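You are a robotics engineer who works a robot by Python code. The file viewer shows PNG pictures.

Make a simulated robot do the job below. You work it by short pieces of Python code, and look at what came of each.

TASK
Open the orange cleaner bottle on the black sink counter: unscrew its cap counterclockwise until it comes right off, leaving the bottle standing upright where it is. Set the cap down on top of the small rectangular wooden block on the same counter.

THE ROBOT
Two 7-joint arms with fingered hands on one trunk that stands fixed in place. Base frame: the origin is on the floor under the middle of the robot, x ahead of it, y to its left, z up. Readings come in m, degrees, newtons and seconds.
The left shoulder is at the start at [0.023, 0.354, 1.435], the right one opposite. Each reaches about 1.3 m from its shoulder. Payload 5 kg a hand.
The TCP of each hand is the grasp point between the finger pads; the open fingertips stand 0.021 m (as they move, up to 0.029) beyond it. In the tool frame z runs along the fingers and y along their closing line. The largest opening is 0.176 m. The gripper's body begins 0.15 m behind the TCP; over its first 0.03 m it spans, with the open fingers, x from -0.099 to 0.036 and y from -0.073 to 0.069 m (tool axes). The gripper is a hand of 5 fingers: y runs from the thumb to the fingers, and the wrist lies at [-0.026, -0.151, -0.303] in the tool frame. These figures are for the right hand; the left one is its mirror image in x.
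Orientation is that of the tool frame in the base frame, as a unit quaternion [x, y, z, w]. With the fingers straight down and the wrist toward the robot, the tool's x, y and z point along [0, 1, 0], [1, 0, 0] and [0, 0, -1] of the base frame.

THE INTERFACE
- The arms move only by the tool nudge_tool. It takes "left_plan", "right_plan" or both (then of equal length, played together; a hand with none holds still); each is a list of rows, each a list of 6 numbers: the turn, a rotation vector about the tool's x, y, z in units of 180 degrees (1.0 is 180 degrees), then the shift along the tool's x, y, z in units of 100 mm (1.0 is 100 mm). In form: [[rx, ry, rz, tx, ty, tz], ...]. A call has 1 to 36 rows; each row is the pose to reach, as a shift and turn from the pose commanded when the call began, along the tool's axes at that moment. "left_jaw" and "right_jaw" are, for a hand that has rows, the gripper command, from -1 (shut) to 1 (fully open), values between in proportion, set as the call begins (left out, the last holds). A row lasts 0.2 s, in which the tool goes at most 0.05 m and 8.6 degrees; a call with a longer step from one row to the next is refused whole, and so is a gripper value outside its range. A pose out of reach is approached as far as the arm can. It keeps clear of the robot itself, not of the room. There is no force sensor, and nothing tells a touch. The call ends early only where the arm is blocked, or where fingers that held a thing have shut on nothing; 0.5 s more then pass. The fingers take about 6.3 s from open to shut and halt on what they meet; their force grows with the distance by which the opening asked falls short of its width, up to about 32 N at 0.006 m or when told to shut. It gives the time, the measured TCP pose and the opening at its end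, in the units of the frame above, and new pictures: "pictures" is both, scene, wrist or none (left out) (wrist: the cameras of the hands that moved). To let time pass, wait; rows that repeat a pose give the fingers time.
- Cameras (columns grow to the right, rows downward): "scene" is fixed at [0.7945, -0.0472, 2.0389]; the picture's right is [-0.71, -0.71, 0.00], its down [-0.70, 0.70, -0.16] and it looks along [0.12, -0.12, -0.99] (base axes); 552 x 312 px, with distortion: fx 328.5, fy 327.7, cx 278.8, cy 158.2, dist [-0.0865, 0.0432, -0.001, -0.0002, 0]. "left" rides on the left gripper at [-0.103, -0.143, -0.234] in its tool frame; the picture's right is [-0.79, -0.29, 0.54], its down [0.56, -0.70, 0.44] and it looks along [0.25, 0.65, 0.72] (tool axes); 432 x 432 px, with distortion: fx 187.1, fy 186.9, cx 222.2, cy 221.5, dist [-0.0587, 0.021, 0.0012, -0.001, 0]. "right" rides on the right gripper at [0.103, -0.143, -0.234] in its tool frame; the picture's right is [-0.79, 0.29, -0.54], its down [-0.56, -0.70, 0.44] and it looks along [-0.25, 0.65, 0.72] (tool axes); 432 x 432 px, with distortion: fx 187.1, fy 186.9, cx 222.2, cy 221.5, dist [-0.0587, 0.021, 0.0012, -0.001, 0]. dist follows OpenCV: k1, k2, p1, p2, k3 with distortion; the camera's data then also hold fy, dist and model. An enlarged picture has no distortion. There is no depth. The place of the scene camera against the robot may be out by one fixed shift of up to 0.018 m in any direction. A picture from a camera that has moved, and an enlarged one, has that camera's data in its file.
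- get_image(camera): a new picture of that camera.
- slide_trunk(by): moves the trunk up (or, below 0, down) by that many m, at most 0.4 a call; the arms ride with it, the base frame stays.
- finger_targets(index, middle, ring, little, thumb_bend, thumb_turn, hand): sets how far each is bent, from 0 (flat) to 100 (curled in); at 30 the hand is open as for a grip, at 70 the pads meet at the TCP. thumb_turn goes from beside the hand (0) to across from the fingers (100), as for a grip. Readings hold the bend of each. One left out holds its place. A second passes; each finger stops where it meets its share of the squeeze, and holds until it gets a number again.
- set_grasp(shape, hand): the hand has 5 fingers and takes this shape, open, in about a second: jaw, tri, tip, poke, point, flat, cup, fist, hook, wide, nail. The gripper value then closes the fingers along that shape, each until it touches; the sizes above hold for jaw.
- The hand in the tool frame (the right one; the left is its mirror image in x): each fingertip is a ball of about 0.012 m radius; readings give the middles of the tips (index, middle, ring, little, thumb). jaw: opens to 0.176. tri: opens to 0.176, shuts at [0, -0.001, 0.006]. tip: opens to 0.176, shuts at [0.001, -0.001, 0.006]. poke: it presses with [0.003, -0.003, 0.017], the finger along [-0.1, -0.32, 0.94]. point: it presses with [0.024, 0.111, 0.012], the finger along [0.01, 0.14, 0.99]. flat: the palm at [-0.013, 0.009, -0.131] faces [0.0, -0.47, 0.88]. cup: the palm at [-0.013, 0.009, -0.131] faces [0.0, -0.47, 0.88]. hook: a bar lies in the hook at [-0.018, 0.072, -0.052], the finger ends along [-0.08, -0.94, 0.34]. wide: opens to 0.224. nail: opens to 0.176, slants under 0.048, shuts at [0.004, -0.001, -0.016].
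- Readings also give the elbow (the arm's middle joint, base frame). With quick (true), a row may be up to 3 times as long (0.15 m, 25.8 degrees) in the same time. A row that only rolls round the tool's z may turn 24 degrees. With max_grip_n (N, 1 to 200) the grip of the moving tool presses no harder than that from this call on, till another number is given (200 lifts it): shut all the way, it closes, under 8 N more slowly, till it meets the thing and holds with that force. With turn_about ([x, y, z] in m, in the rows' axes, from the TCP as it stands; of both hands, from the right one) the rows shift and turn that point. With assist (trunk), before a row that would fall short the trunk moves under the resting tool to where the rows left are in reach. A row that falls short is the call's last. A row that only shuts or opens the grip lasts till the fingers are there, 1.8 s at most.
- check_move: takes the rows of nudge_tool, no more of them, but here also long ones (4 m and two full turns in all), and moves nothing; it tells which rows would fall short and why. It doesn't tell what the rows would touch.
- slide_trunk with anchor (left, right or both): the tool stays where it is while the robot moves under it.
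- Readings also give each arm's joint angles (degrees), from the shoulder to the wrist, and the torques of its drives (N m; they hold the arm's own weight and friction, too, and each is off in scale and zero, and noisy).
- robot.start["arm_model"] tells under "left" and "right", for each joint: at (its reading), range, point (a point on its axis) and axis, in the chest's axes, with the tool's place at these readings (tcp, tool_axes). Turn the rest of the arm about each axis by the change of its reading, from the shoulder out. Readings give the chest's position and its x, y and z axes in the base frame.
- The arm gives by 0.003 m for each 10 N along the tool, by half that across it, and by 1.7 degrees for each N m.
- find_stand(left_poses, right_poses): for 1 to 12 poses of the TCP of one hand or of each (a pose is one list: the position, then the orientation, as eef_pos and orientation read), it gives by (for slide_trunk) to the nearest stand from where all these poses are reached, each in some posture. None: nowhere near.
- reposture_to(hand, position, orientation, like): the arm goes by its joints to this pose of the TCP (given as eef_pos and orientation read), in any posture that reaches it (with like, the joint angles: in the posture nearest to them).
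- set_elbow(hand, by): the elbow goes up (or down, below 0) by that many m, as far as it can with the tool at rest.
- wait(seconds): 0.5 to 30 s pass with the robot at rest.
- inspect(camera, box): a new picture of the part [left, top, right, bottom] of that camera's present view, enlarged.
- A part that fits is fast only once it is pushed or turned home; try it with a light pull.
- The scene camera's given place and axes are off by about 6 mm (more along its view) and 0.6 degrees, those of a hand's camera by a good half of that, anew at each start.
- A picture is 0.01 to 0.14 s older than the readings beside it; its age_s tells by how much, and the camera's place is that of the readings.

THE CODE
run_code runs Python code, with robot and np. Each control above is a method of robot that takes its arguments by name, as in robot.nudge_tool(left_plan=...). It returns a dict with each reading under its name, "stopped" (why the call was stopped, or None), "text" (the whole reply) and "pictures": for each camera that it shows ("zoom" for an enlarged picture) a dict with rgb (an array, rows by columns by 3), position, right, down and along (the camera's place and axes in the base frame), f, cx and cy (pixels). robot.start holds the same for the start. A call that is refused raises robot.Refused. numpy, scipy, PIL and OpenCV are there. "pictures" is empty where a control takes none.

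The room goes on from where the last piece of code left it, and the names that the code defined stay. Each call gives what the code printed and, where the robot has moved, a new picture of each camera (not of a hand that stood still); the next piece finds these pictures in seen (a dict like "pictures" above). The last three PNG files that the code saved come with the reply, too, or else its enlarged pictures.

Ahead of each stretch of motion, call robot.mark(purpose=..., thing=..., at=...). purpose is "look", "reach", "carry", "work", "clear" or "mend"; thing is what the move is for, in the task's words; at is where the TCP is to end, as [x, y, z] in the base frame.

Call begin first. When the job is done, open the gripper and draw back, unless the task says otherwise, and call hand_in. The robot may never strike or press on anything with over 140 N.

Request:
begin()

```text
The code runs in /workdir/runs/start0.
time_s: 0.0
left_eef_pos: [0.8192, 0.1501, 1.3284]
left_orientation: [0.706, 0.708, 0.0, 0.0]
left_finger_gap: 0.1757
left_shape: jaw
left_bend: [30.0, 30.0, 30.0, 30.0, 30.0, 97.0]
left_fingertips: [[-0.0113, 0.1001, 0.0063], [0.0187, 0.0997, 0.0076], [0.0484, 0.1007, 0.0004], [0.0746, 0.0985, -0.0321], [0.0005, -0.1008, 0.0046]]
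left_joint angles: [91.1, 28.7, -66.2, 99.3, 58.6, -98.1, 61.5]
left_joint torques: [71.43, -5.42, 25.45, 1.67, -4.65, 2.37, -0.59]
left_elbow: [0.477, 0.5627, 1.4542]
right_eef_pos: [0.623, -0.4077, 1.3188]
right_orientation: [0.707, 0.707, -0.001, 0.0]
right_finger_gap: 0.1759
right_shape: jaw
right_bend: [30.0, 30.0, 30.0, 30.0, 30.0, 97.0]
right_fingertips: [[0.0112, 0.1005, 0.0061], [-0.0197, 0.1005, 0.0069], [-0.0484, 0.1011, 0.0001], [-0.0752, 0.0977, -0.0318], [-0.0005, -0.1016, 0.0029]]
right_joint angles: [73.6, 62.4, -41.5, 129.7, 70.8, -102.0, 55.0]
right_joint torques: [39.45, 9.22, 27.3, -1.69, -4.45, 2.61, 0.27]
right_elbow: [0.2745, -0.788, 1.3867]
trunk travel left (down, up): [-0.593, 0.208]
chest position: [0.0229, 0.0006, 1.4349]
chest axes: [[0.9997, 0.0004, -0.0245], [-0.0004, 1.0, 0.0], [0.0245, 0.0, 0.9997]]
at 0 s; pictures: scene, right, left
```

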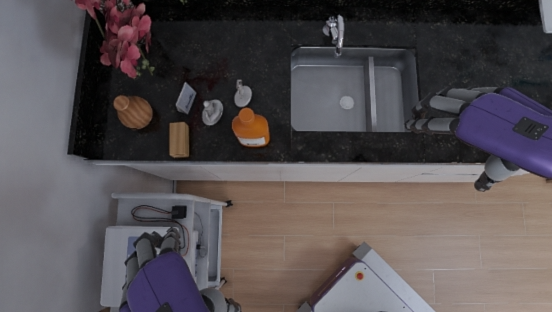

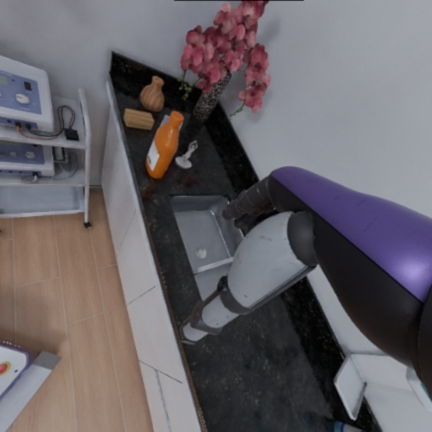

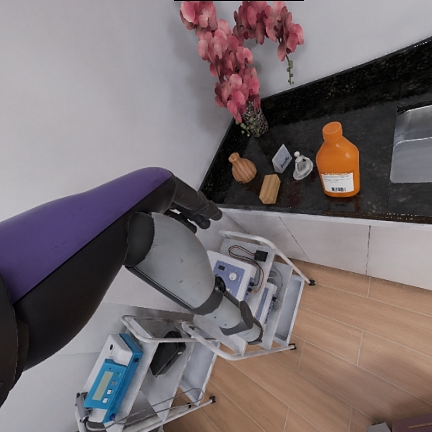

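```python
import numpy as np, json
from PIL import Image
s=robot.start
print(s.keys())
print(s['arm_model'])
for k,p in s['pictures'].items():
    print(k,{a:b for a,b in p.items() if a!='rgb'})
z1=robot.inspect(camera='scene',box=[150,70,290,170])
z2=robot.inspect(camera='left',box=[240,100,380,220])
z3=robot.inspect(camera='right',box=[110,80,220,190])
for z in (z1,z2,z3):
    print(z['text'])
    p=z['pictures']['zoom']; print({a:b for a,b in p.items() if a!='rgb'},p['rgb'].shape)
```

```text
dict_keys(['stopped', 'text', 'time_s', 'left_eef_pos', 'left_orientation', 'left_finger_gap', 'left_shape', 'left_bend', 'left_fingertips', 'left_joint angles', 'left_joint torques', 'left_elbow', 'right_eef_pos', 'right_orientation', 'right_finger_gap', 'right_shape', 'right_bend', 'right_fingertips', 'right_joint angles', 'right_joint torques', 'right_elbow', 'trunk travel left (down, up)', 'chest position', 'chest axes', 'pictures', 'arm_model'])
{'left': {'at': [91.1, 28.72, -66.23, 99.32, 58.59, -98.11, 61.5], 'range': [[-66.0, 170.0], [-23.0, 147.0], [-147.0, 147.0], [2.0, 144.0], [-164.0, 164.0], [-115.0, 115.0], [-172.0, 172.0]], 'point': [[-0.0008, 0.2684, 0.0002], [-0.0008, 0.3542, 0.0002], [0.1305, 0.4261, 0.0046], [0.4524, 0.5646, 0.0303], [0.5277, 0.4489, 0.094], [0.615, 0.1764, 0.2216], [0.6497, 0.1765, 0.179]], 'axis': [[0.0, -1.0, 0.0], [-0.0337, 0.0, 0.9994], [-0.8765, -0.4806, -0.0296], [0.2245, -0.3535, -0.9081], [-0.2783, 0.8698, -0.4074], [-0.68, -0.478, -0.5559], [-0.6323, -0.0016, 0.7748]], 'slides': [False, False, False, False, False, False, False], 'tcp': [0.7773, 0.1506, -0.075], 'tool_axes': [[-0.0017, 1.0, 0.0007], [0.9993, 0.0017, 0.0387], [0.0387, 0.0007, -0.9993]]}, 'right': {'at': [73.57, 62.38, -41.48, 129.74, 70.77, -101.97, 55.0], 'range': [[-66.0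, 170.0], [-23.0, 147.0], [-147.0, 147.0], [2.0, 144.0], [-164.0, 164.0], [-115.0, 115.0], [-172.0, 172.0]], 'point': [[-0.0008, -0.2684, 0.0002], [-0.0008, -0.3541, 0.0002], [0.0661, -0.4868, -0.0185], [0.2503, -0.7851, -0.0413], [0.3258, -0.6846, 0.0441], [0.4211, -0.4332, 0.2049], [0.4558, -0.4333, 0.1623]], 'axis': [[0.0, -1.0, 0.0], [-0.2688, 0.0, -0.9632], [0.4465, -0.8861, -0.1246], [-0.4613, -0.3473, 0.8164], [0.3041, 0.8026, 0.5132], [0.6351, -0.5724, 0.5187], [0.6315, -0.002, -0.7754]], 'slides': [False, False, False, False, False, False, False], 'tcp': [0.5831, -0.4076, -0.0919], 'tool_axes': [[0.0001, 1.0, -0.0025], [0.9993, 0.0, 0.0377], [0.0377, -0.0025, -0.9993]]}}
scene {'position': array([ 0.7945, -0.0472,  2.0389]), 'right': array([-0.7059, -0.7083,  0.    ]), 'down': array([-0.6988,  0.6964, -0.1635]), 'along': array([ 0.1158, -0.1154, -0.9865]), 'f': 328.5, 'cx': 278.8, 'cy': 158.2, 'fy': 327.7, 'dist': array([-0.0865,  0.0432, -0.001 , -0.0002,  0.    ]), 'model': 'radial', 'age_s': 0.129}
right {'position': array([ 0.4818, -0.3025,  1.5536]), 'right': array([ 0.2887, -0.7892,  0.542 ]), 'down': array([-0.703 , -0.559 , -0.4396]), 'along': array([ 0.65  , -0.2541, -0.7162]), 'f': 187.1, 'cx': 222.2, 'cy': 221.5, 'fy': 186.9, 'dist': array([-0.0587,  0.021 ,  0.0012, -0.001 ,  0.    ]), 'model': 'radial', 'age_s': 0.036}
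left {'position': array([0.6764, 0.0486, 1.563 ]), 'right': array([-0.286 , -0.7912, -0.5405]), 'down': array([-0.7035,  0.5564, -0.4421]), 'along': array([ 0.6506,  0.2538, -0.7158]), 'f': 187.1, 'cx': 222.2, 'cy': 221.5, 'fy': 186.9, 'dist': array([-0.0587,  0.021 ,  0.0012, -0.001 ,  0.    ]), 'model': 'radial', 'age_s': 0.015}
3.09 times; it has an f, cx and cy of its own
{'position': array([ 0.7945, -0.0472,  2.0389]), 'right': array([-0.7059, -0.7083,  0.    ]), 'down': array([-0.6988,  0.6964, -0.1635]), 'along': array([ 0.1158, -0.1154, -0.9865]), 'f': 1013.6, 'cx': 460.7, 'cy': 277.3, 'age_s': 0.129} (315, 552, 3)
2.93 times; it has an f, cx and cy of its own
{'position': array([0.6764, 0.0486, 1.563 ]), 'right': array([-0.286 , -0.7912, -0.5405]), 'down': array([-0.7035,  0.5564, -0.4421]), 'along': array([ 0.6506,  0.2538, -0.7158]), 'f': 548.1, 'cx': -52.4, 'cy': 404.9, 'age_s': 0.015} (432, 432, 3)
3.73 times; it has an f, cx and cy of its own
{'position': array([ 0.4818, -0.3025,  1.5536]), 'right': array([ 0.2887, -0.7892,  0.542 ]), 'down': array([-0.703 , -0.559 , -0.4396]), 'along': array([ 0.65  , -0.2541, -0.7162]), 'f': 697.3, 'cx': 437.0, 'cy': 549.8, 'age_s': 0.036} (432, 432, 3)
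at 0 s; pictures: 002_zoom.png, 003_zoom.png, 004_zoom.png
```

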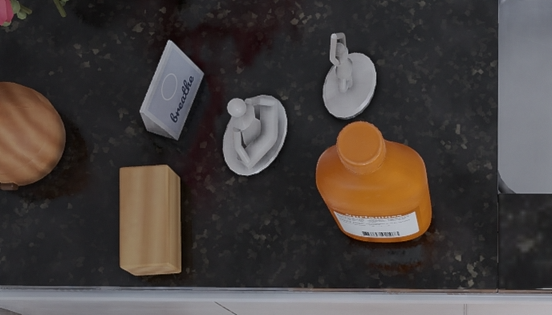

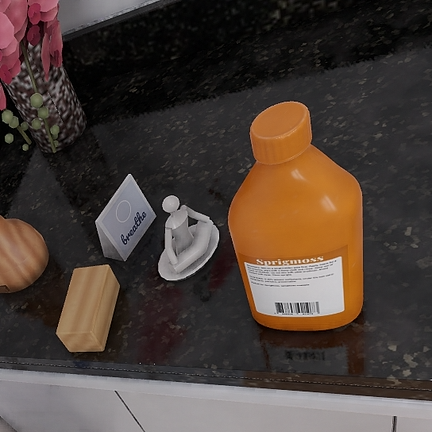

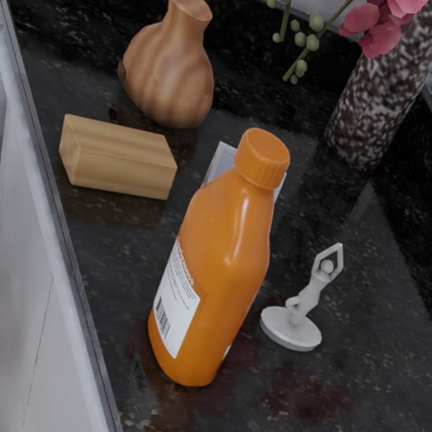

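```python
import cv2
from scipy.spatial.transform import Rotation as R
def ray(p,u,v):
    if 'dist' in p and p.get('dist') is not None:
        K=np.array([[p['f'],0,p['cx']],[0,p.get('fy',p['f']),p['cy']],[0,0,1]])
        x,y=cv2.undistortPoints(np.array([[[u,v]]],float),K,np.array(p['dist'],float))[0,0]
    else:
        x,y=(u-p['cx'])/p['f'],(v-p['cy'])/p['f']
    d=p['along']+x*p['right']+y*p['down']
    return np.array(p['position']),d/np.linalg.norm(d)
def proj(p,X):
    X=np.atleast_2d(X)-p['position']
    c=np.stack([X@p['right'],X@p['down'],X@p['along']],1)
    if 'dist' in p and p.get('dist') is not None:
        K=np.array([[p['f'],0,p['cx']],[0,p.get('fy',p['f']),p['cy']],[0,0,1]])
        return cv2.projectPoints(c,np.zeros(3),np.zeros(3),K,np.array(p['dist'],float))[0][:,0]
    return np.stack([p['cx']+p['f']*c[:,0]/c[:,2],p['cy']+p['f']*c[:,1]/c[:,2]],1)
def tri(rs):
    A=np.zeros((3,3));b=np.zeros(3)
    for o,d in rs:
        M=np.eye(3)-np.outer(d,d);A+=M;b+=M@o
    X=np.linalg.solve(A,b)
    return X,[round(float(np.linalg.norm(np.cross(X-o,d))),4) for o,d in rs]
def onz(p,u,v,z):
    o,d=ray(p,u,v);return o+d*(z-o[2])/d[2]
Z1,Z2,Z3=[z['pictures']['zoom'] for z in (z1,z2,z3)]
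np.set_printoptions(precision=4,suppress=True)
print('cap',tri([ray(Z1,359.5,143),ray(Z2,279,119),ray(Z3,266,146)]))
# block top corners
for a,b,c in [((120,167),(75,268),(163,133)),((167,165),(109,264),(177,167)),((120,266),(56,333),(66,114)),((167,263),(94,332),(78,146))]:
    print(tri([ray(Z1,*a),ray(Z2,*b),ray(Z3,*c)]))
c1=robot.inspect(camera='scene',box=[220,100,282,152])['pictures']['zoom']
c2=robot.inspect(camera='left',box=[298,118,378,200])['pictures']['zoom']
c3=robot.inspect(camera='right',box=[128,106,202,182])['pictures']['zoom']
```

```text
cap (array([ 1.0258, -0.1612,  1.228 ]), [0.0032, 0.0027, 0.004])
(array([1.2384, 0.0017, 1.0268]), [0.004, 0.0051, 0.0041])
(array([ 1.2075, -0.0345,  1.025 ]), [0.0032, 0.0041, 0.0031])
(array([1.1641, 0.0699, 1.0223]), [0.0031, 0.0044, 0.0029])
(array([1.1296, 0.0329, 1.0255]), [0.0051, 0.0069, 0.0037])
at 0 s; pictures: 005_zoom.png, 006_zoom.png, 007_zoom.png
```

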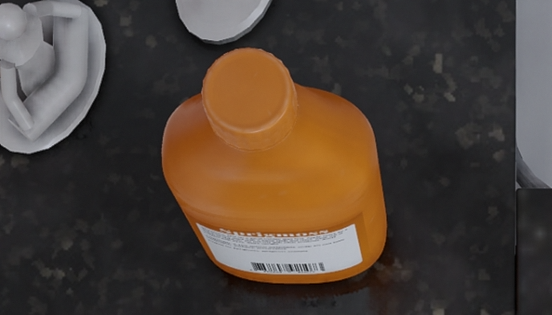

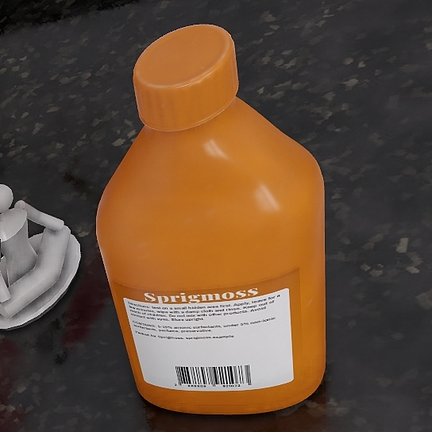

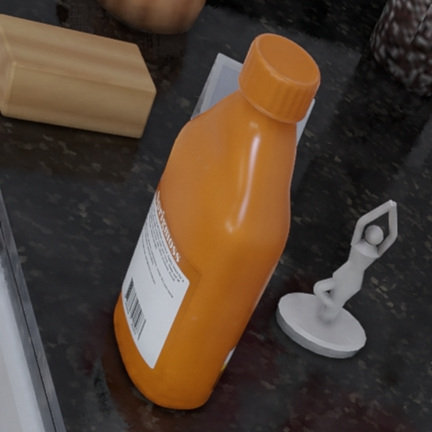

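```python
pts={
'cap':[(c1,246.5,88),(c2,183,57),(c3,286.5,58)],
'lab_tl':[(c1,195,223),(c2,123,298),(c3,158.5,190)],
'lab_tr':[(c1,355,224),(c2,289,288),(c3,188,281)],
'bar_tl':[(c1,251,262.5),(c2,175,366),(c3,132,278)],
'bar_tr':[(c1,324,263),(c2,246.5,366),(c3,146,320)],
'b1':[(Z1,120,167),(Z2,75,268),(Z3,163,133)],
'b2':[(Z1,167,165),(Z2,109,264),(Z3,177,167)],
'b3':[(Z1,120,266),(Z2,56,333),(Z3,66,114)],
'b4':[(Z1,169,263),(Z2,94,332),(Z3,78,146)],
'b2b':[(Z1,180,178),(Z2,120,286),(Z3,167,199)],
'b4b':[(Z1,181,273),(Z2,104,351),(Z3,71,185)],
}
for k,v in pts.items():
    print(k,tri([ray(*a) for a in v]),tri([ray(*a) for a in v[1:]]))
print('yoga2 top',tri([ray(Z1,337,34),ray(Z3,340,244)]))
print('yoga2 base',tri([ray(Z1,349,86),ray(Z3,291,326)]))
print('yoga1 head',tri([ray(Z1,236,107),ray(Z2,171,204)]))
print('card top',tri([ray(Z1,169,40),ray(Z2,130,174)]),tri([ray(Z1,140,111),ray(Z2,96,221)]))
S=s['pictures']
print('vase top',tri([ray(S['scene'],121,103),ray(S['left'],234,157),ray(S['right'],158,80)]))
for p in (c1,c2,c3): print(p['f'])
```

```text
cap (array([ 1.0263, -0.1613,  1.2278]), [0.0037, 0.003, 0.0038]) (array([ 1.0184, -0.1598,  1.2321]), [0.0006, 0.0006])
lab_tl (array([ 1.0356, -0.1174,  1.0918]), [0.002, 0.0024, 0.0017]) (array([ 1.031 , -0.1178,  1.0955]), [0.0008, 0.0008])
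lab_tr (array([ 0.9787, -0.1708,  1.0966]), [0.002, 0.0016, 0.0021]) (array([ 0.9749, -0.1701,  1.0997]), [0.0007, 0.0007])
bar_tl (array([ 1.0147, -0.1275,  1.0356]), [0.0016, 0.0019, 0.0016]) (array([ 1.0111, -0.1277,  1.0389]), [0.0009, 0.0009])
bar_tr (array([ 0.988 , -0.1529,  1.0375]), [0.001, 0.0007, 0.001]) (array([ 0.9862, -0.1525,  1.0392]), [0.0002, 0.0002])
b1 (array([1.2384, 0.0017, 1.0268]), [0.004, 0.0051, 0.0041]) (array([ 1.2215, -0.0009,  1.0385]), [0.0001, 0.0001])
b2 (array([ 1.2075, -0.0345,  1.025 ]), [0.0032, 0.0041, 0.0031]) (array([ 1.1951, -0.0361,  1.034 ]), [0.0005, 0.0005])
b3 (array([1.1641, 0.0699, 1.0223]), [0.0031, 0.0044, 0.0029]) (array([1.1521, 0.0658, 1.0318]), [0.0009, 0.0009])
b4 (array([1.1281, 0.0321, 1.0268]), [0.0045, 0.006, 0.0036]) (array([1.1128, 0.028 , 1.0392]), [0.0001, 0.0001])
b2b (array([ 1.2058, -0.0343,  0.9808]), [0.0027, 0.0038, 0.002]) (array([ 1.1957, -0.0358,  0.9887]), [0.0006, 0.0006])
b4b (array([1.1294, 0.0336, 0.9784]), [0.0031, 0.0041, 0.002]) (array([1.1203, 0.0304, 0.9866]), [0.0009, 0.0009])
yoga2 top (array([ 1.1516, -0.2332,  1.119 ]), [0.0046, 0.0046])
yoga2 base (array([ 1.1509, -0.2303,  0.9897]), [0.0023, 0.0023])
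yoga1 head (array([ 1.1907, -0.1261,  1.0614]), [0.0023, 0.0023])
card top (array([ 1.2993, -0.1275,  1.0451]), [0.0022, 0.0022]) (array([ 1.2627, -0.0554,  1.0468]), [0.0026, 0.0026])
vase top (array([1.3563, 0.0612, 1.1051]), [0.0041, 0.0062, 0.0048])
1972.7
932.8
1013.5
at 0 s; pictures: none, as the robot has not moved
```

```python
def Rdown(psi):
    a=np.radians(psi); y=np.array([np.cos(a),np.sin(a),0]); z=np.array([0,0,-1.]); return np.stack([np.cross(y,z),y,z],1)
def Rside(az,pitch=0,hand='right'):
    a=np.radians(az);t=np.radians(pitch)
    z=np.array([np.cos(a)*np.cos(t),np.sin(a)*np.cos(t),-np.sin(t)])
    y=np.array([np.sin(a),-np.cos(a),0])*(1 if hand=='right' else -1)
    return np.stack([np.cross(y,z),y,z],1)
def pose(p,Rm): return [float(x) for x in list(p)+list(R.from_matrix(Rm).as_quat())]
cap=np.array([1.025,-0.161,1.222]); blk=np.array([1.182,0.016,1.045])
for psi in range(-180,181,30):
    a=robot.find_stand(left_poses=[pose(cap,Rdown(psi))])
    b=robot.find_stand(right_poses=[pose(cap,Rdown(psi))])
    print(psi,'L',a['text'],'| R',b['text'])
print(a)
for psi in range(-90,61,30):
    a=robot.find_stand(left_poses=[pose(blk,Rdown(psi))])
    print('blk',psi,a['text'])
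for az in (15,30,45,60):
    print('hold',az,robot.find_stand(right_poses=[pose([1.025,-0.161,1.11],Rside(az))])['text'])
```

```text
-180 L by: None | R by: None
-150 L by: None | R by: None
-120 L by: None | R by: None
-90 L by: None | R by: None
-60 L by: None | R by: None
-30 L by: None | R by: 0.0
0 L by: None | R by: 0.0
30 L by: None | R by: 0.0
60 L by: None | R by: None
90 L by: None | R by: None
120 L by: None | R by: None
150 L by: None | R by: None
180 L by: None | R by: None
{'stopped': None, 'text': 'by: None', 'by': None, 'pictures': {}}
blk -90 by: None
blk -60 by: None
blk -30 by: None
blk 0 by: None
blk 30 by: None
blk 60 by: None
hold 15 by: -0.1
hold 30 by: 0.0
hold 45 by: 0.0
hold 60 by: -0.1
at 0 s; pictures: scene
```

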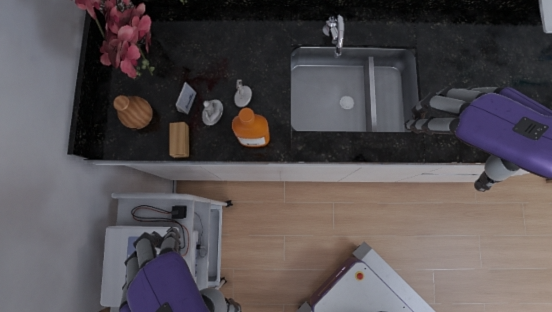

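```python
AM=s['arm_model']
def fk(hand,q,chest=None):
    m=AM[hand]; Rm=np.eye(3); t=np.zeros(3); P=[]
    for i in range(7):
        p=np.array(m['point'][i]); a=np.array(m['axis'][i]); a/=np.linalg.norm(a)
        P.append(Rm@p+t)
        Ri=R.from_rotvec(a*np.radians(q[i]-m['at'][i])).as_matrix()
        t=Rm@(p-Ri@p)+t; Rm=Rm@Ri
    tcp=Rm@np.array(m['tcp'])+t; T=Rm@np.array(m['tool_axes']).T
    cp,cR=chest if chest else (np.array(s['chest position']),np.array(s['chest axes']).T)
    return cp+cR@tcp,cR@T,[cp+cR@p for p in P]
for h in ('left','right'):
    p,T,P=fk(h,s[h+'_joint angles']); print(p,T,P[1],P[3],P[5],np.linalg.norm(P[3]-P[1]),np.linalg.norm(P[5]-P[3]),T.T@(P[5]-p))
Wr=np.array([-0.026,-0.151,-0.303])
Rm=Rside(26.5)
for zw in (1.62,1.52,1.43,1.3,1.2,1.1,1.0):
    lo,hi=0.9,1.3;by=None
    for i in range(7):
        x=(lo+hi)/2
        r=robot.find_stand(right_poses=[pose(np.array([x,-0.354,zw])-Rm@Wr,Rm)])
        if r['by'] is None: hi=x
        else: lo=x;by=r['by']
    print(zw,lo,by)
```

```text
[0.7981 0.1512 1.3412] [[-0.0019  0.9999  0.0143]
 [ 1.      0.0019  0.    ]
 [ 0.      0.0143 -0.9999]] [0.022  0.3548 1.4351] [0.4758 0.5652 1.4541] [0.6431 0.1772 1.6416] 0.5005640981827334 0.46231502336664837 [ 0.0263 -0.1507 -0.3027]
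[ 0.6037 -0.4072  1.3288] [[ 0.0005  0.9999  0.0125]
 [ 1.     -0.0005 -0.0026]
 [-0.0026  0.0125 -0.9999]] [ 0.0222 -0.3535  1.4351] [ 0.2723 -0.7845  1.3876] [ 0.4493 -0.4327  1.6296] 0.5005338627923949 0.462189423047593 [-0.0264 -0.1507 -0.3026]
1.62 0.93125 0.2
1.52 0.934375 0.1
1.43 0.934375 0.0
1.3 0.953125 -0.3
1.2 0.9781249999999999 -0.5
1.1 1.003125 -0.5
1.0 1.015625 -0.5
at 0 s; pictures: scene
```

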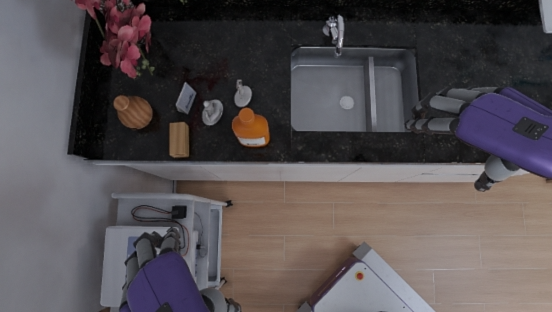

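```python
st=s
def cur(h,st_=None):
    st_=st_ or st
    return np.array(st_[h+'_eef_pos']),R.from_quat(st_[h+'_orientation']).as_matrix()
def row(p0,R0,p,Rm):
    return [float(x) for x in list(R.from_matrix(R0.T@Rm).as_rotvec()/np.pi)+list(R0.T@(np.array(p)-p0)*10)]
print(s['chest position'],s['chest axes'],s['left_eef_pos'])
def show(p,X,name,scale=1,col=(0,255,0),lines=()):
    im=np.ascontiguousarray(p['rgb']).astype(np.uint8).copy()
    im=cv2.resize(im,None,fx=scale,fy=scale,interpolation=cv2.INTER_CUBIC)
    if X is not None and len(X):
        for u,v in proj(p,np.array(X)): cv2.circle(im,(int(round((u+.5)*scale-.5)),int(round((v+.5)*scale-.5))),2,col,-1)
    for L in lines:
        uv=(proj(p,np.array(L))+.5)*scale-.5
        cv2.polylines(im,[np.round(uv*16).astype(np.int32)],True,(0,255,255),1,cv2.LINE_AA,4)
    Image.fromarray(im).save(name)
def tips(h,st_=None):
    st_=st_ or st
    p,Rm=cur(h,st_); return p+np.array(st_[h+'_fingertips'])@Rm.T
a=robot.inspect(camera='scene',box=[390,80,552,200])['pictures']['zoom']; show(a,tips('right'),'a.png',2)
b=robot.inspect(camera='scene',box=[110,215,260,312])['pictures']['zoom']; show(b,tips('left'),'b.png',2)
p0,R0=cur('right')
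for x in (1.07,1.10,1.12,1.14,1.16):
    print(x,robot.check_move(right_plan=[row(p0,R0,[x,-0.33,1.13],R0)])['text'])
```

```text
[0.0229, 0.0006, 1.4349] [[0.9997, 0.0004, -0.0245], [-0.0004, 1.0, 0.0], [0.0245, 0.0, 0.9997]] [0.8192, 0.1501, 1.3284]
1.07 every row is in reach
right fingertips at the last pose, as now bent (base frame): [[1.169, -0.32, 1.125], [1.169, -0.35, 1.124], [1.17, -0.378, 1.131], [1.167, -0.405, 1.163], [0.968, -0.33, 1.127]]
1.1 every row is in reach
right fingertips at the last pose, as now bent (base frame): [[1.199, -0.32, 1.125], [1.199, -0.35, 1.124], [1.2, -0.378, 1.131], [1.197, -0.405, 1.163], [0.998, -0.33, 1.127]]
1.12 every row is in reach
right fingertips at the last pose, as now bent (base frame): [[1.219, -0.32, 1.125], [1.219, -0.35, 1.124], [1.22, -0.378, 1.131], [1.217, -0.405, 1.163], [1.018, -0.33, 1.127]]
1.14 every row is in reach
right fingertips at the last pose, as now bent (base frame): [[1.239, -0.32, 1.125], [1.239, -0.35, 1.124], [1.24, -0.378, 1.131], [1.237, -0.405, 1.163], [1.038, -0.33, 1.127]]
1.16 right hand would fall short: row 1 (row 1: the arm is stretched; short by 0.024 m and 0.0 degrees; no clear posture reaches the last pose from here; it does with the tool turned by [0.0, -30.0, 0.0] degrees about the base axes; with assist the robot looks for a place from which the rows are in reach)
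right fingertips at the last pose, as now bent (base frame): [[1.259, -0.32, 1.125], [1.259, -0.35, 1.124], [1.26, -0.378, 1.131], [1.257, -0.405, 1.164], [1.058, -0.33, 1.127]]
at 0 s; pictures: scene, a.png, b.png
```

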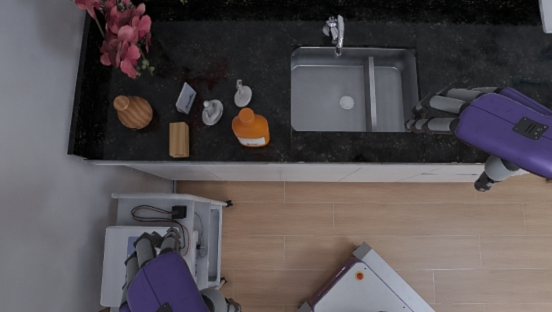

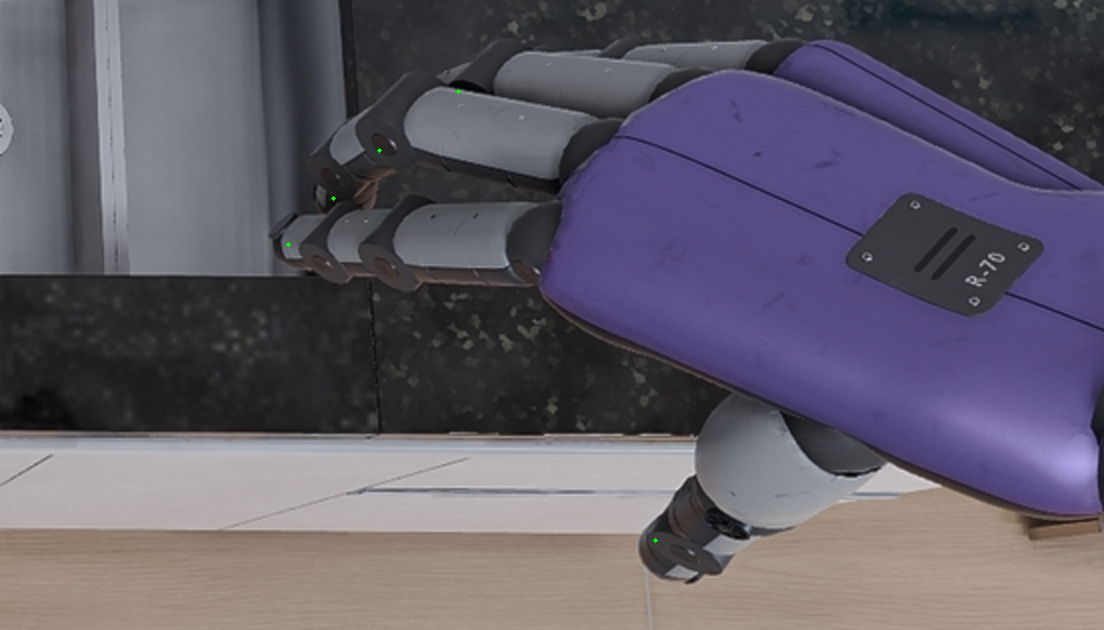

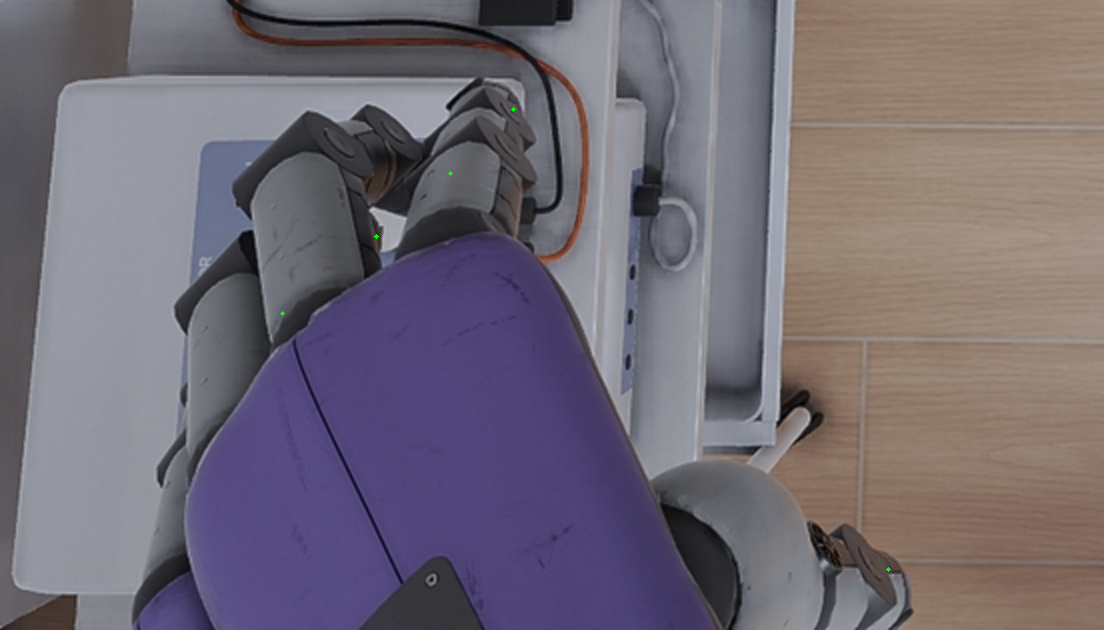

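```python
from scipy.optimize import least_squares
names=list(pts)
def adj(p,d):
    q=dict(p); Rd=R.from_rotvec(d[3:]).as_matrix()
    q['position']=p['position']+d[:3]
    for k in ('right','down','along'): q[k]=Rd@p[k]
    return q
X0=np.array([tri([ray(*a) for a in pts[k]])[0] for k in names])
sig=np.array([[.009]*3+[.007]*3,[.002]*3+[.004]*3,[.002]*3+[.004]*3])
def res(x):
    d=x[:18].reshape(3,6);X=x[18:].reshape(-1,3);r=list((d/sig).ravel())
    for k,Xi in zip(names,X):
        for j,(p,u,v) in enumerate(pts[k]): r+=list((proj(adj(p,d[j]),Xi)[0]-[u,v])/1.2)
    return r
so=least_squares(res,np.r_[np.zeros(18),X0.ravel()]); D=so.x[:18].reshape(3,6); XX=dict(zip(names,so.x[18:].reshape(-1,3)))
print(D,so.cost)
U=np.array([1,1,0])/2**.5;W=np.array([1,-1,0])/2**.5;EZ=np.array([0,0,1.])
for k,v in XX.items(): print(k,v,round(v@U,4),round(v@W,4))
def circ(c,r,z,n=48): return np.array([[c[0]+r*np.cos(t),c[1]+r*np.sin(t),z] for t in np.linspace(0,2*np.pi,n)])
def sup(c,a,b,z,ang=43.5,e=3.0):
    t=np.linspace(0,2*np.pi,64);A=np.array([np.cos(np.radians(ang)),np.sin(np.radians(ang)),0]);B=np.cross(A,EZ)
    return np.array([c[0],c[1],z])+np.outer(a*np.sign(np.cos(t))*abs(np.cos(t))**(2/e),A)+np.outer(b*np.sign(np.sin(t))*abs(np.sin(t))**(2/e),B)
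c=XX['cap'];zc=(XX['b2b'][2]+XX['b4b'][2])/2
L=[circ(c,.02,c[2]),circ(c,.0205,c[2]-.025),sup(c,.054,.033,c[2]-.08),sup(c,.054,.033,zc+.008)]
for i,p in enumerate((c1,c2,c3)): show(adj(p,D[i]),None,f'o{i}.png',2,lines=L)
```

```text
[[-0.0051 -0.0009 -0.0217 -0.0032 -0.0086  0.0059]
 [-0.0004  0.0018  0.0007  0.0005 -0.0005  0.0006]
 [ 0.0006 -0.0018  0.0003  0.0006  0.003  -0.0047]] 17.23045796263868
cap [ 1.0266 -0.1623  1.2259] 0.6112 0.8407
lab_tl [ 1.0372 -0.1186  1.0883] 0.6496 0.8172
lab_tr [ 0.981  -0.1721  1.0922] 0.572 0.8154
bar_tl [ 1.0171 -0.1287  1.0308] 0.6282 0.8102
bar_tr [ 0.9908 -0.1542  1.032 ] 0.5916 0.8096
b1 [1.2381 0.0002 1.0252] 0.8756 0.8753
b2 [ 1.2079 -0.0358  1.0225] 0.8288 0.8795
b3 [1.1635 0.0678 1.021 ] 0.8706 0.7747
b4 [1.1283 0.0307 1.0252] 0.8195 0.7761
b2b [ 1.2069 -0.0357  0.9776] 0.8281 0.8787
b4b [1.1304 0.032  0.9754] 0.8219 0.7767
at 0 s; pictures: o0.png, o1.png, o2.png
```

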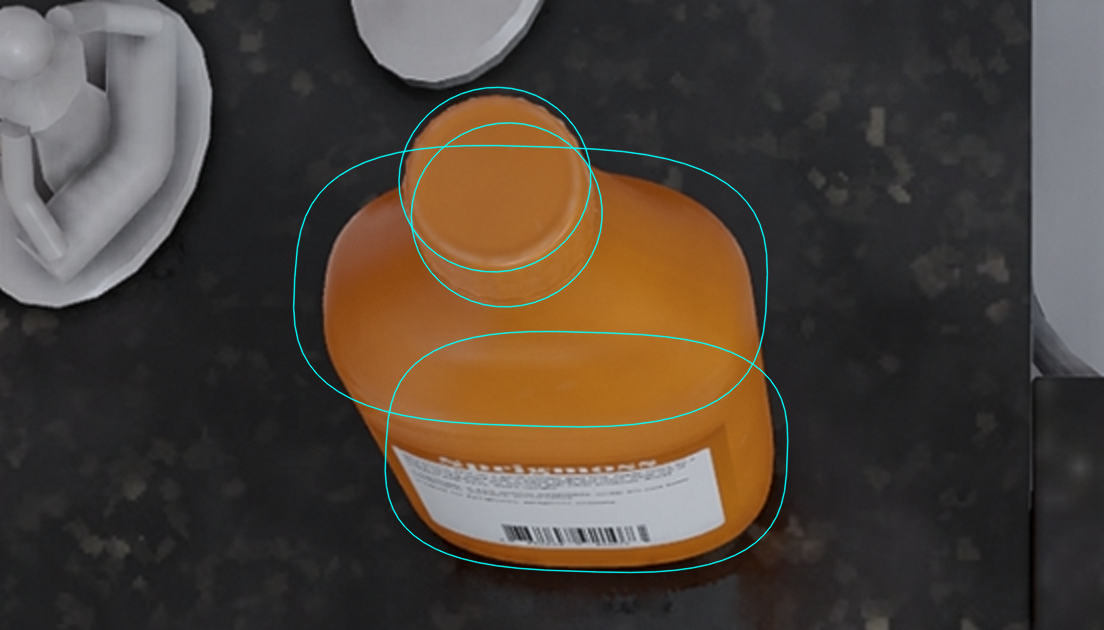

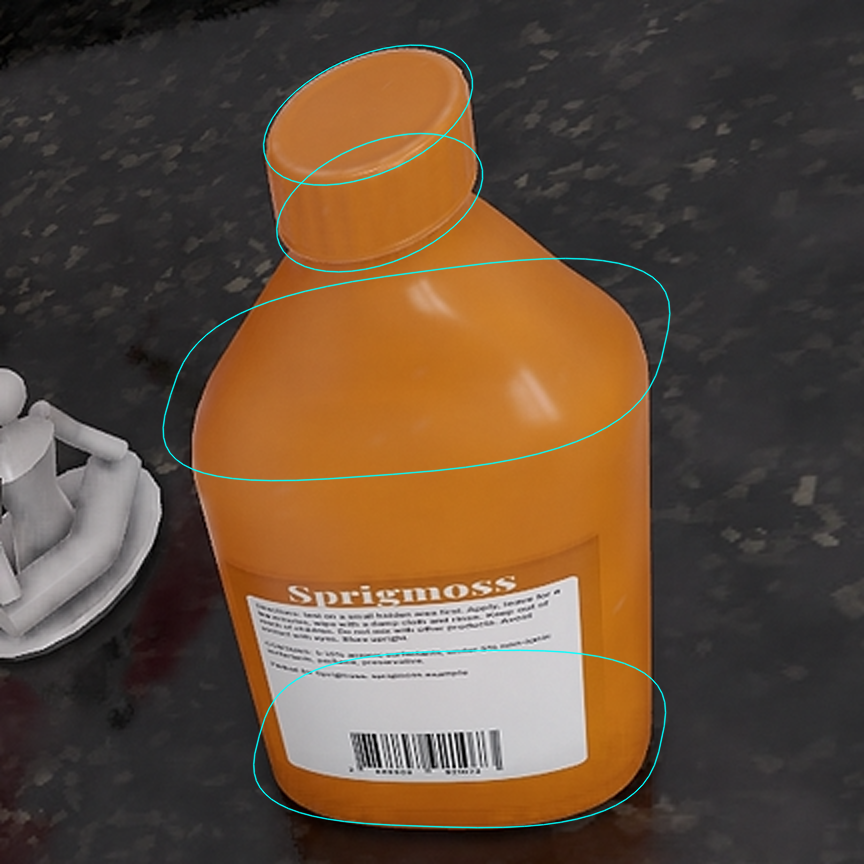

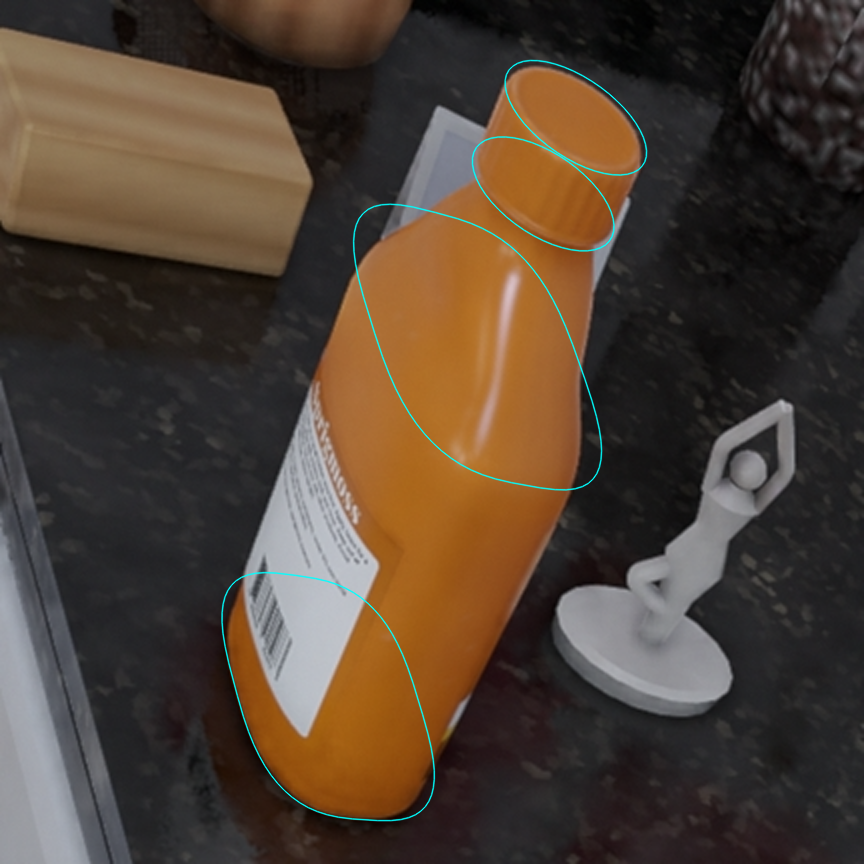

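```python
f1=robot.inspect(camera='scene',box=[60,0,220,110])['pictures']['zoom']
f2=robot.inspect(camera='left',box=[170,0,320,150])['pictures']['zoom']
f3=robot.inspect(camera='right',box=[160,0,290,130])['pictures']['zoom']
```

```text
at 0 s; pictures: 103_zoom.png, 104_zoom.png, 105_zoom.png
```

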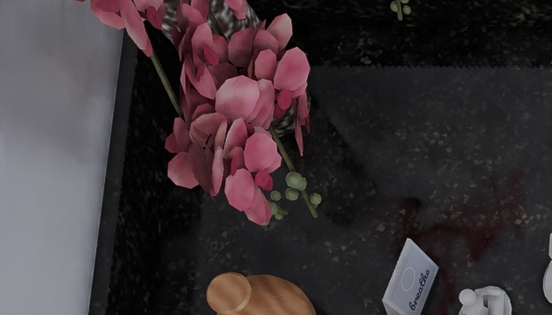

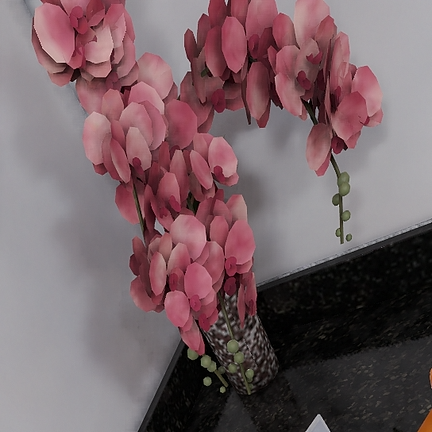

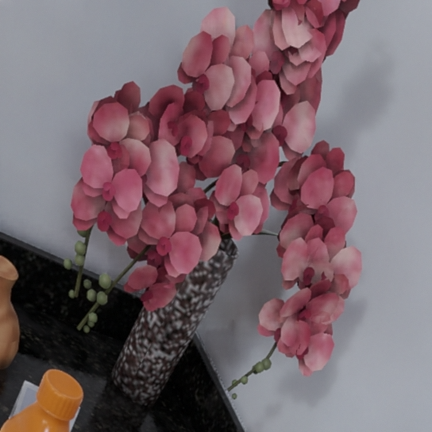

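```python
print('buds',tri([ray(f1,296,181),ray(f2,233,346),ray(f3,105,281)]),'petal',tri([ray(f1,240,190),ray(f2,176,308),ray(f3,96,165)]))
CAP=XX['cap'].copy()
robot.mark(purpose='reach',thing='cap of the orange cleaner bottle',at=[1.026,-0.162,1.216])
st=robot.set_grasp(shape='tip',hand='left'); print(st['text'])
cmd={h:cur(h) for h in ('left','right')}
from scipy.spatial.transform import Slerp
G=np.array([CAP[0],CAP[1],1.219])
for th in (45,):
    azs=list(range(-114,-5,6))
    for az in (-114,-110,-106,-102,-20,-16,-12,-8):
        r=robot.check_move(left_plan=[row(*cmd['left'],G,Rside(az,90-th,'left'))])
        print(th,az,r['text'].split('\n')[0][:150])
print(robot.check_move(right_plan=[row(*cmd['right'],np.r_[CAP[:2],1.115]-k*U,Rside(44)) for k in (0.1,0)])['text'])
```

```text
buds (array([ 1.3492, -0.0729,  1.1884]), [0.0034, 0.0036, 0.0043]) petal (array([ 1.3078, -0.0282,  1.2946]), [0.0039, 0.0039, 0.0051])
time_s: 0.9
left_eef_pos: [0.8159, 0.1527, 1.3284]
left_orientation: [0.705, 0.709, 0.0, -0.002]
left_finger_gap: 0.1686
left_shape: tip
left_bend: [30.0, 90.0, 94.0, 93.0, 31.0, 97.0]
left_fingertips: [[-0.0014, 0.0997, 0.0051], [0.016, -0.0068, -0.0751], [0.0435, -0.013, -0.0938], [0.0636, -0.0161, -0.0978], [0.0005, -0.1008, 0.0046]]
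left_joint angles: [91.2, 28.7, -66.3, 99.3, 58.6, -98.3, 61.6]
left_joint torques: [68.22, -2.79, 28.69, 1.09, -4.44, 2.47, 0.01]
left_elbow: [0.477, 0.5627, 1.4542]
right_eef_pos: [0.6238, -0.4085, 1.3186]
right_orientation: [0.707, 0.707, -0.001, 0.0]
right_finger_gap: 0.1759
right_shape: jaw
right_bend: [30.0, 30.0, 30.0, 30.0, 30.0, 97.0]
right_fingertips: [[0.0112, 0.1005, 0.0061], [-0.0197, 0.1005, 0.0069], [-0.0484, 0.1011, 0.0001], [-0.0752, 0.0977, -0.0318], [-0.0005, -0.1016, 0.0029]]
right_joint angles: [73.5, 62.4, -41.5, 129.7, 70.7, -102.0, 54.9]
right_joint torques: [40.66, 11.61, 27.17, -0.23, -4.35, 2.95, 0.44]
right_elbow: [0.2745, -0.788, 1.3867]
trunk travel left (down, up): [-0.593, 0.208]
chest position: [0.0225, 0.0005, 1.4349]
chest axes: [[0.9997, 0.0004, -0.0243], [-0.0004, 1.0, 0.0001], [0.0243, -0.0001, 0.9997]]
45 -114 left hand would fall short: row 1 (row 1: the arm is stretched; short by 0.03 m and 4.0 degrees; no clear posture reaches the last pose from here; it 
45 -110 left hand would fall short: row 1 (row 1: the arm is stretched; short by 0.013 m and 2.0 degrees; no clear posture reaches the last pose from here; it
45 -106 every row is in reach
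45 -102 every row is in reach
45 -20 every row is in reach
45 -16 left hand would fall short: row 1 (row 1: joint 2 at its end (1 is at the shoulder); short by 0.005 m and 1.0 degrees; no clear posture reaches the la
45 -12 left hand would fall short: row 1 (row 1: joint 2 at its end (1 is at the shoulder); short by 0.018 m and 4.0 degrees; no clear posture reaches the la
45 -8 left hand would fall short: row 1 (row 1: joint 2 at its end (1 is at the shoulder); short by 0.03 m and 7.0 degrees; no clear posture reaches the las
every row is in reach
right fingertips at the last pose, as now bent (base frame): [[1.098, -0.23, 1.127], [1.099, -0.229, 1.097], [1.095, -0.235, 1.068], [1.069, -0.255, 1.041], [0.957, -0.087, 1.116]]
at 3 s; pictures: scene, left
```

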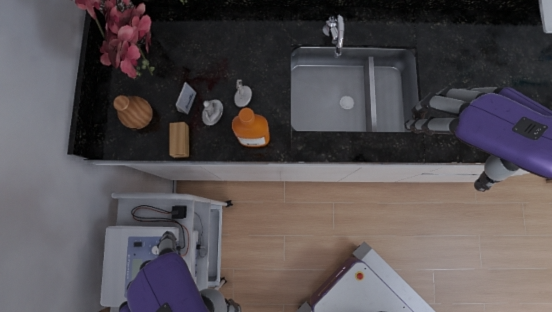

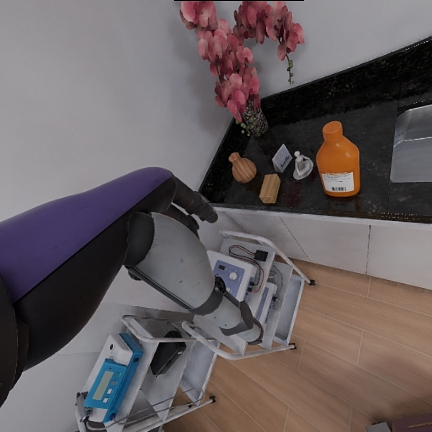

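```python
BLK=np.mean([XX[k] for k in ('b1','b2','b3','b4')],0); print(BLK)
def ok(h,p,Rm):
    t=robot.check_move(**{h+'_plan':[row(*cmd[h],p,Rm)]})['text'].split('\n')[0]
    return 'ok' if t.startswith('every') else t[t.find('(row 1:')+8:][:200]
for th in (40,45,50):
    print(th,[(az,ok('left',G,Rside(az,90-th,'left'))[:12]) for az in (-108,-106,-104,-102,-24,-22,-20,-18,-16,-14)])
    for az in (-56,-50,-44): print('  blk',az,ok('left',BLK+[0,0,0.018],Rside(az,90-th,'left')))
```

```text
[1.1844 0.0157 1.0235]
40 [(-108, 'ok'), (-106, 'ok'), (-104, 'ok'), (-102, 'ok'), (-24, 'ok'), (-22, 'ok'), (-20, 'joint 2 at i'), (-18, 'joint 2 at i'), (-16, 'joint 2 at i'), (-14, 'joint 2 at i')]
  blk -56 the arm is stretched; short by 0.004 m and 0.0 degrees; the last pose is in reach with the trunk moved by -0.05 m; with assist the robot looks for a place from which the rows are in reach)
  blk -50 ok
  blk -44 the arm is stretched; short by 0.005 m and 1.0 degrees; the last pose is in reach with the trunk moved by -0.05 m; with assist the robot looks for a place from which the rows are in reach)
45 [(-108, 'the arm is s'), (-106, 'ok'), (-104, 'ok'), (-102, 'ok'), (-24, 'ok'), (-22, 'ok'), (-20, 'ok'), (-18, 'ok'), (-16, 'joint 2 at i'), (-14, 'joint 2 at i')]
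  blk -56 ok
  blk -50 ok
  blk -44 ok
50 [(-108, 'the arm is s'), (-106, 'ok'), (-104, 'ok'), (-102, 'ok'), (-24, 'ok'), (-22, 'ok'), (-20, 'ok'), (-18, 'ok'), (-16, 'ok'), (-14, 'joint 2 at i')]
  blk -56 ok
  blk -50 ok
  blk -44 ok
at 13 s; pictures: scene
```

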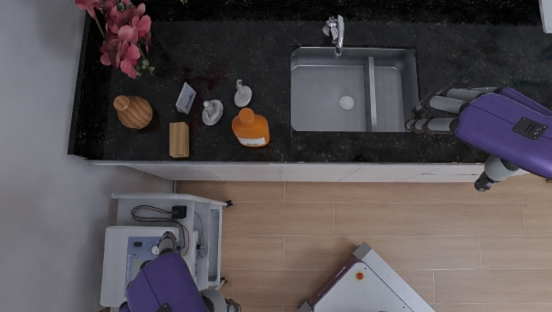

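```python
for h in ('left','right'):
    cmd[h]=((np.array(s[h+'_eef_pos'])+np.array(st[h+'_eef_pos']))/2,R.from_quat([s[h+'_orientation'],st[h+'_orientation']]).mean().as_matrix())
LOG=[]
def ease(n): 
    t=np.arange(1,n+1)/n; return t*t*(3-2*t)
def line(a,b,n):
    sl=Slerp([0,1],R.from_matrix([a[1],b[1]]))
    return [(a[0]+(b[0]-a[0])*t,sl(t).as_matrix()) for t in ease(n)]
def jaw(g): return float(2*g/0.176-1)
def plans(left=None,right=None):
    kw={}
    for h,P in (('left',left),('right',right)):
        if P is not None: kw[h+'_plan']=[row(*cmd[h],*q) for q in P]
    return kw
def report(hs=('left','right')):
    print('t',st['time_s'],'stopped',st['stopped'],'chest',st['chest position'])
    for h in hs:
        p,Rm=cur(h)
        print(h,'pos',p,'err mm',np.round((p-cmd[h][0])*1e3,1),'deg',np.round(np.degrees(R.from_matrix(Rm@cmd[h][1].T).as_rotvec()),2),'gap',st[h+'_finger_gap'],'bend',st[h+'_bend'])
        print('   q',st[h+'_joint angles'],'tau',st[h+'_joint torques'],'elbow',st[h+'_elbow']); print('   tips',st[h+'_fingertips'])
def go(left=None,right=None,**kw):
    global st
    st=robot.nudge_tool(**plans(left,right),**kw)
    for h,P in (('left',left),('right',right)):
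        if P is not None: cmd[h]=P[-1]
    LOG.append((dict(cmd),{k:v for k,v in st.items() if k!='pictures'}))
    extra=[l for l in st['text'].split('\n') if not l.startswith(('left_','right_','time_s','trunk travel','chest'))]
    if extra: print('NOTE',extra)
    report()
PIT=48;AZ0=-104;AZ1=-22
HOLD=np.r_[CAP[:2],1.112]; RH=Rside(44)
PL=line(cmd['left'],(G+[0,0.01,0.04],Rside(AZ0,PIT,'left')),19)
PR=line(cmd['right'],(HOLD-0.10*RH[:,2],RH),19)
r=robot.check_move(**plans(PL,PR));print(r['text'])
if r['text'].startswith('every'):
    robot.mark(purpose='reach',thing='orange cleaner bottle and its cap',at=list(map(float,PL[-1][0])))
    go(PL,PR,left_jaw=jaw(0.072),right_jaw=jaw(0.105))
```

```text
every row is in reach
left fingertips at the last pose, as now bent (base frame): [[1.121, -0.182, 1.258], [1.034, -0.086, 1.312], [1.035, -0.057, 1.303], [1.04, -0.034, 1.299], [0.925, -0.131, 1.257]]
right fingertips at the last pose, as now bent (base frame): [[1.027, -0.3, 1.124], [1.027, -0.299, 1.094], [1.023, -0.305, 1.065], [0.998, -0.325, 1.038], [0.886, -0.156, 1.113]]
NOTE ["left joints allow a turn about the tool's z of: [20.0, -30.0]", "right joints allow a turn about the tool's z of: [160.0, -310.0]"]
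t 20.2 stopped None chest [0.0227, 0.0006, 1.435]
left pos [ 1.0242 -0.1545  1.261 ] err mm [-2.4 -2.2  2. ] deg [ 0.17  0.01 -0.2 ] gap 0.0707 bend [53.0, 93.0, 95.0, 96.0, 55.0, 100.0]
   q [82.8, 0.4, -57.6, 41.0, 80.4, -54.0, 30.2] tau [90.08, -7.17, 18.78, 17.63, 1.82, 5.63, -0.62] elbow [0.5194, 0.3258, 1.3893]
   tips [[-0.0008, 0.0472, 0.0075], [0.0151, -0.0073, -0.0831], [0.0436, -0.0128, -0.097], [0.0631, -0.0141, -0.1084], [0.0002, -0.05, 0.0049]]
right pos [ 0.9533 -0.2321  1.1117] err mm [-1.4 -0.3 -0.3] deg [-0.2  -0.17 -0.05] gap 0.1048 bend [46.0, 46.0, 46.0, 46.0, 46.0, 99.0]
   q [16.1, 13.8, -15.7, 98.5, -14.2, -21.6, 120.0] tau [49.72, 6.16, 12.18, 37.79, -2.56, 6.63, -0.33] elbow [0.1871, -0.464, 0.9752]
   tips [[0.0095, 0.0647, 0.0065], [-0.0196, 0.0648, 0.0073], [-0.0479, 0.0668, -0.0002], [-0.0732, 0.0679, -0.0204], [-0.0001, -0.0659, 0.005]]
at 20 s; pictures: scene, right, left
```

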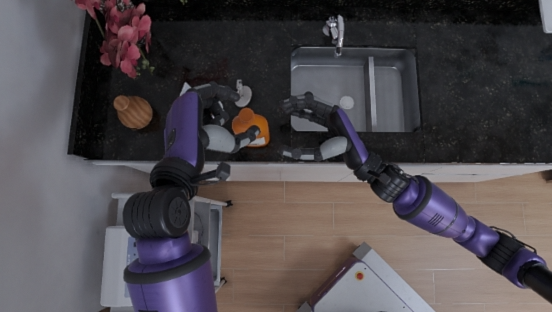

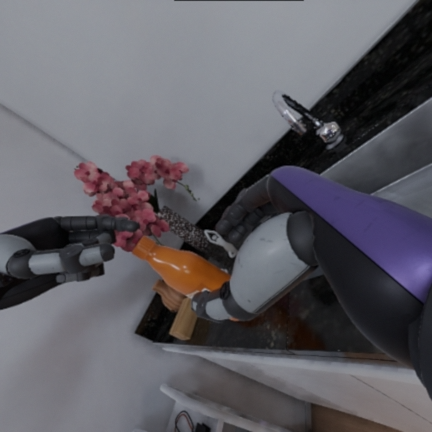

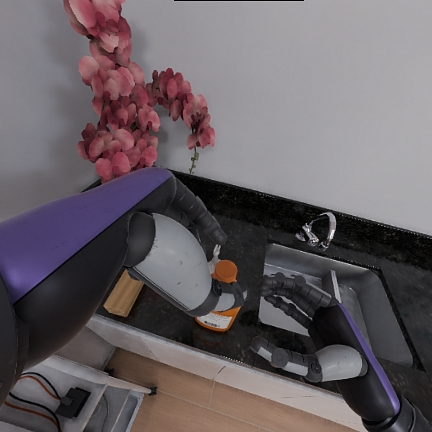

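```python
def zoom(cam,X,half,P=None):
    p=(P or robot.get_image(camera=cam)['pictures'])[cam]
    u,v=proj(p,X)[0]; H,Wd=p['rgb'].shape[:2]
    b=[int(max(0,u-half)),int(max(0,v-half)),int(min(Wd,u+half)),int(min(H,v+half))]
    return robot.inspect(camera=cam,box=b)['pictures']['zoom']
def capL(c): return [circ(c,.0185,c[2]),circ(c,.0197,c[2]-.024)]
d1=zoom('left',CAP,42,seen);d2=zoom('right',CAP+[0,0,.01],36,seen);d3=zoom('scene',CAP,36,seen)
show(adj(d1,D[1]*0),tips('left'),'a.png',2,lines=capL(CAP));show(d2,tips('left'),'b.png',2,lines=capL(CAP));show(adj(d3,D[0]),np.r_[tips('left'),tips('right')],'c.png',2,lines=capL(CAP))
print(d1['position'],seen['left']['position'],cur('left')[0]+cur('left')[1]@[-0.103,-0.143,-0.234])
```

```text
[ 0.9042 -0.0419  1.505 ] [ 0.9042 -0.0419  1.505 ] [ 0.9052 -0.0426  1.5042]
at 20 s; pictures: a.png, b.png, c.png
```

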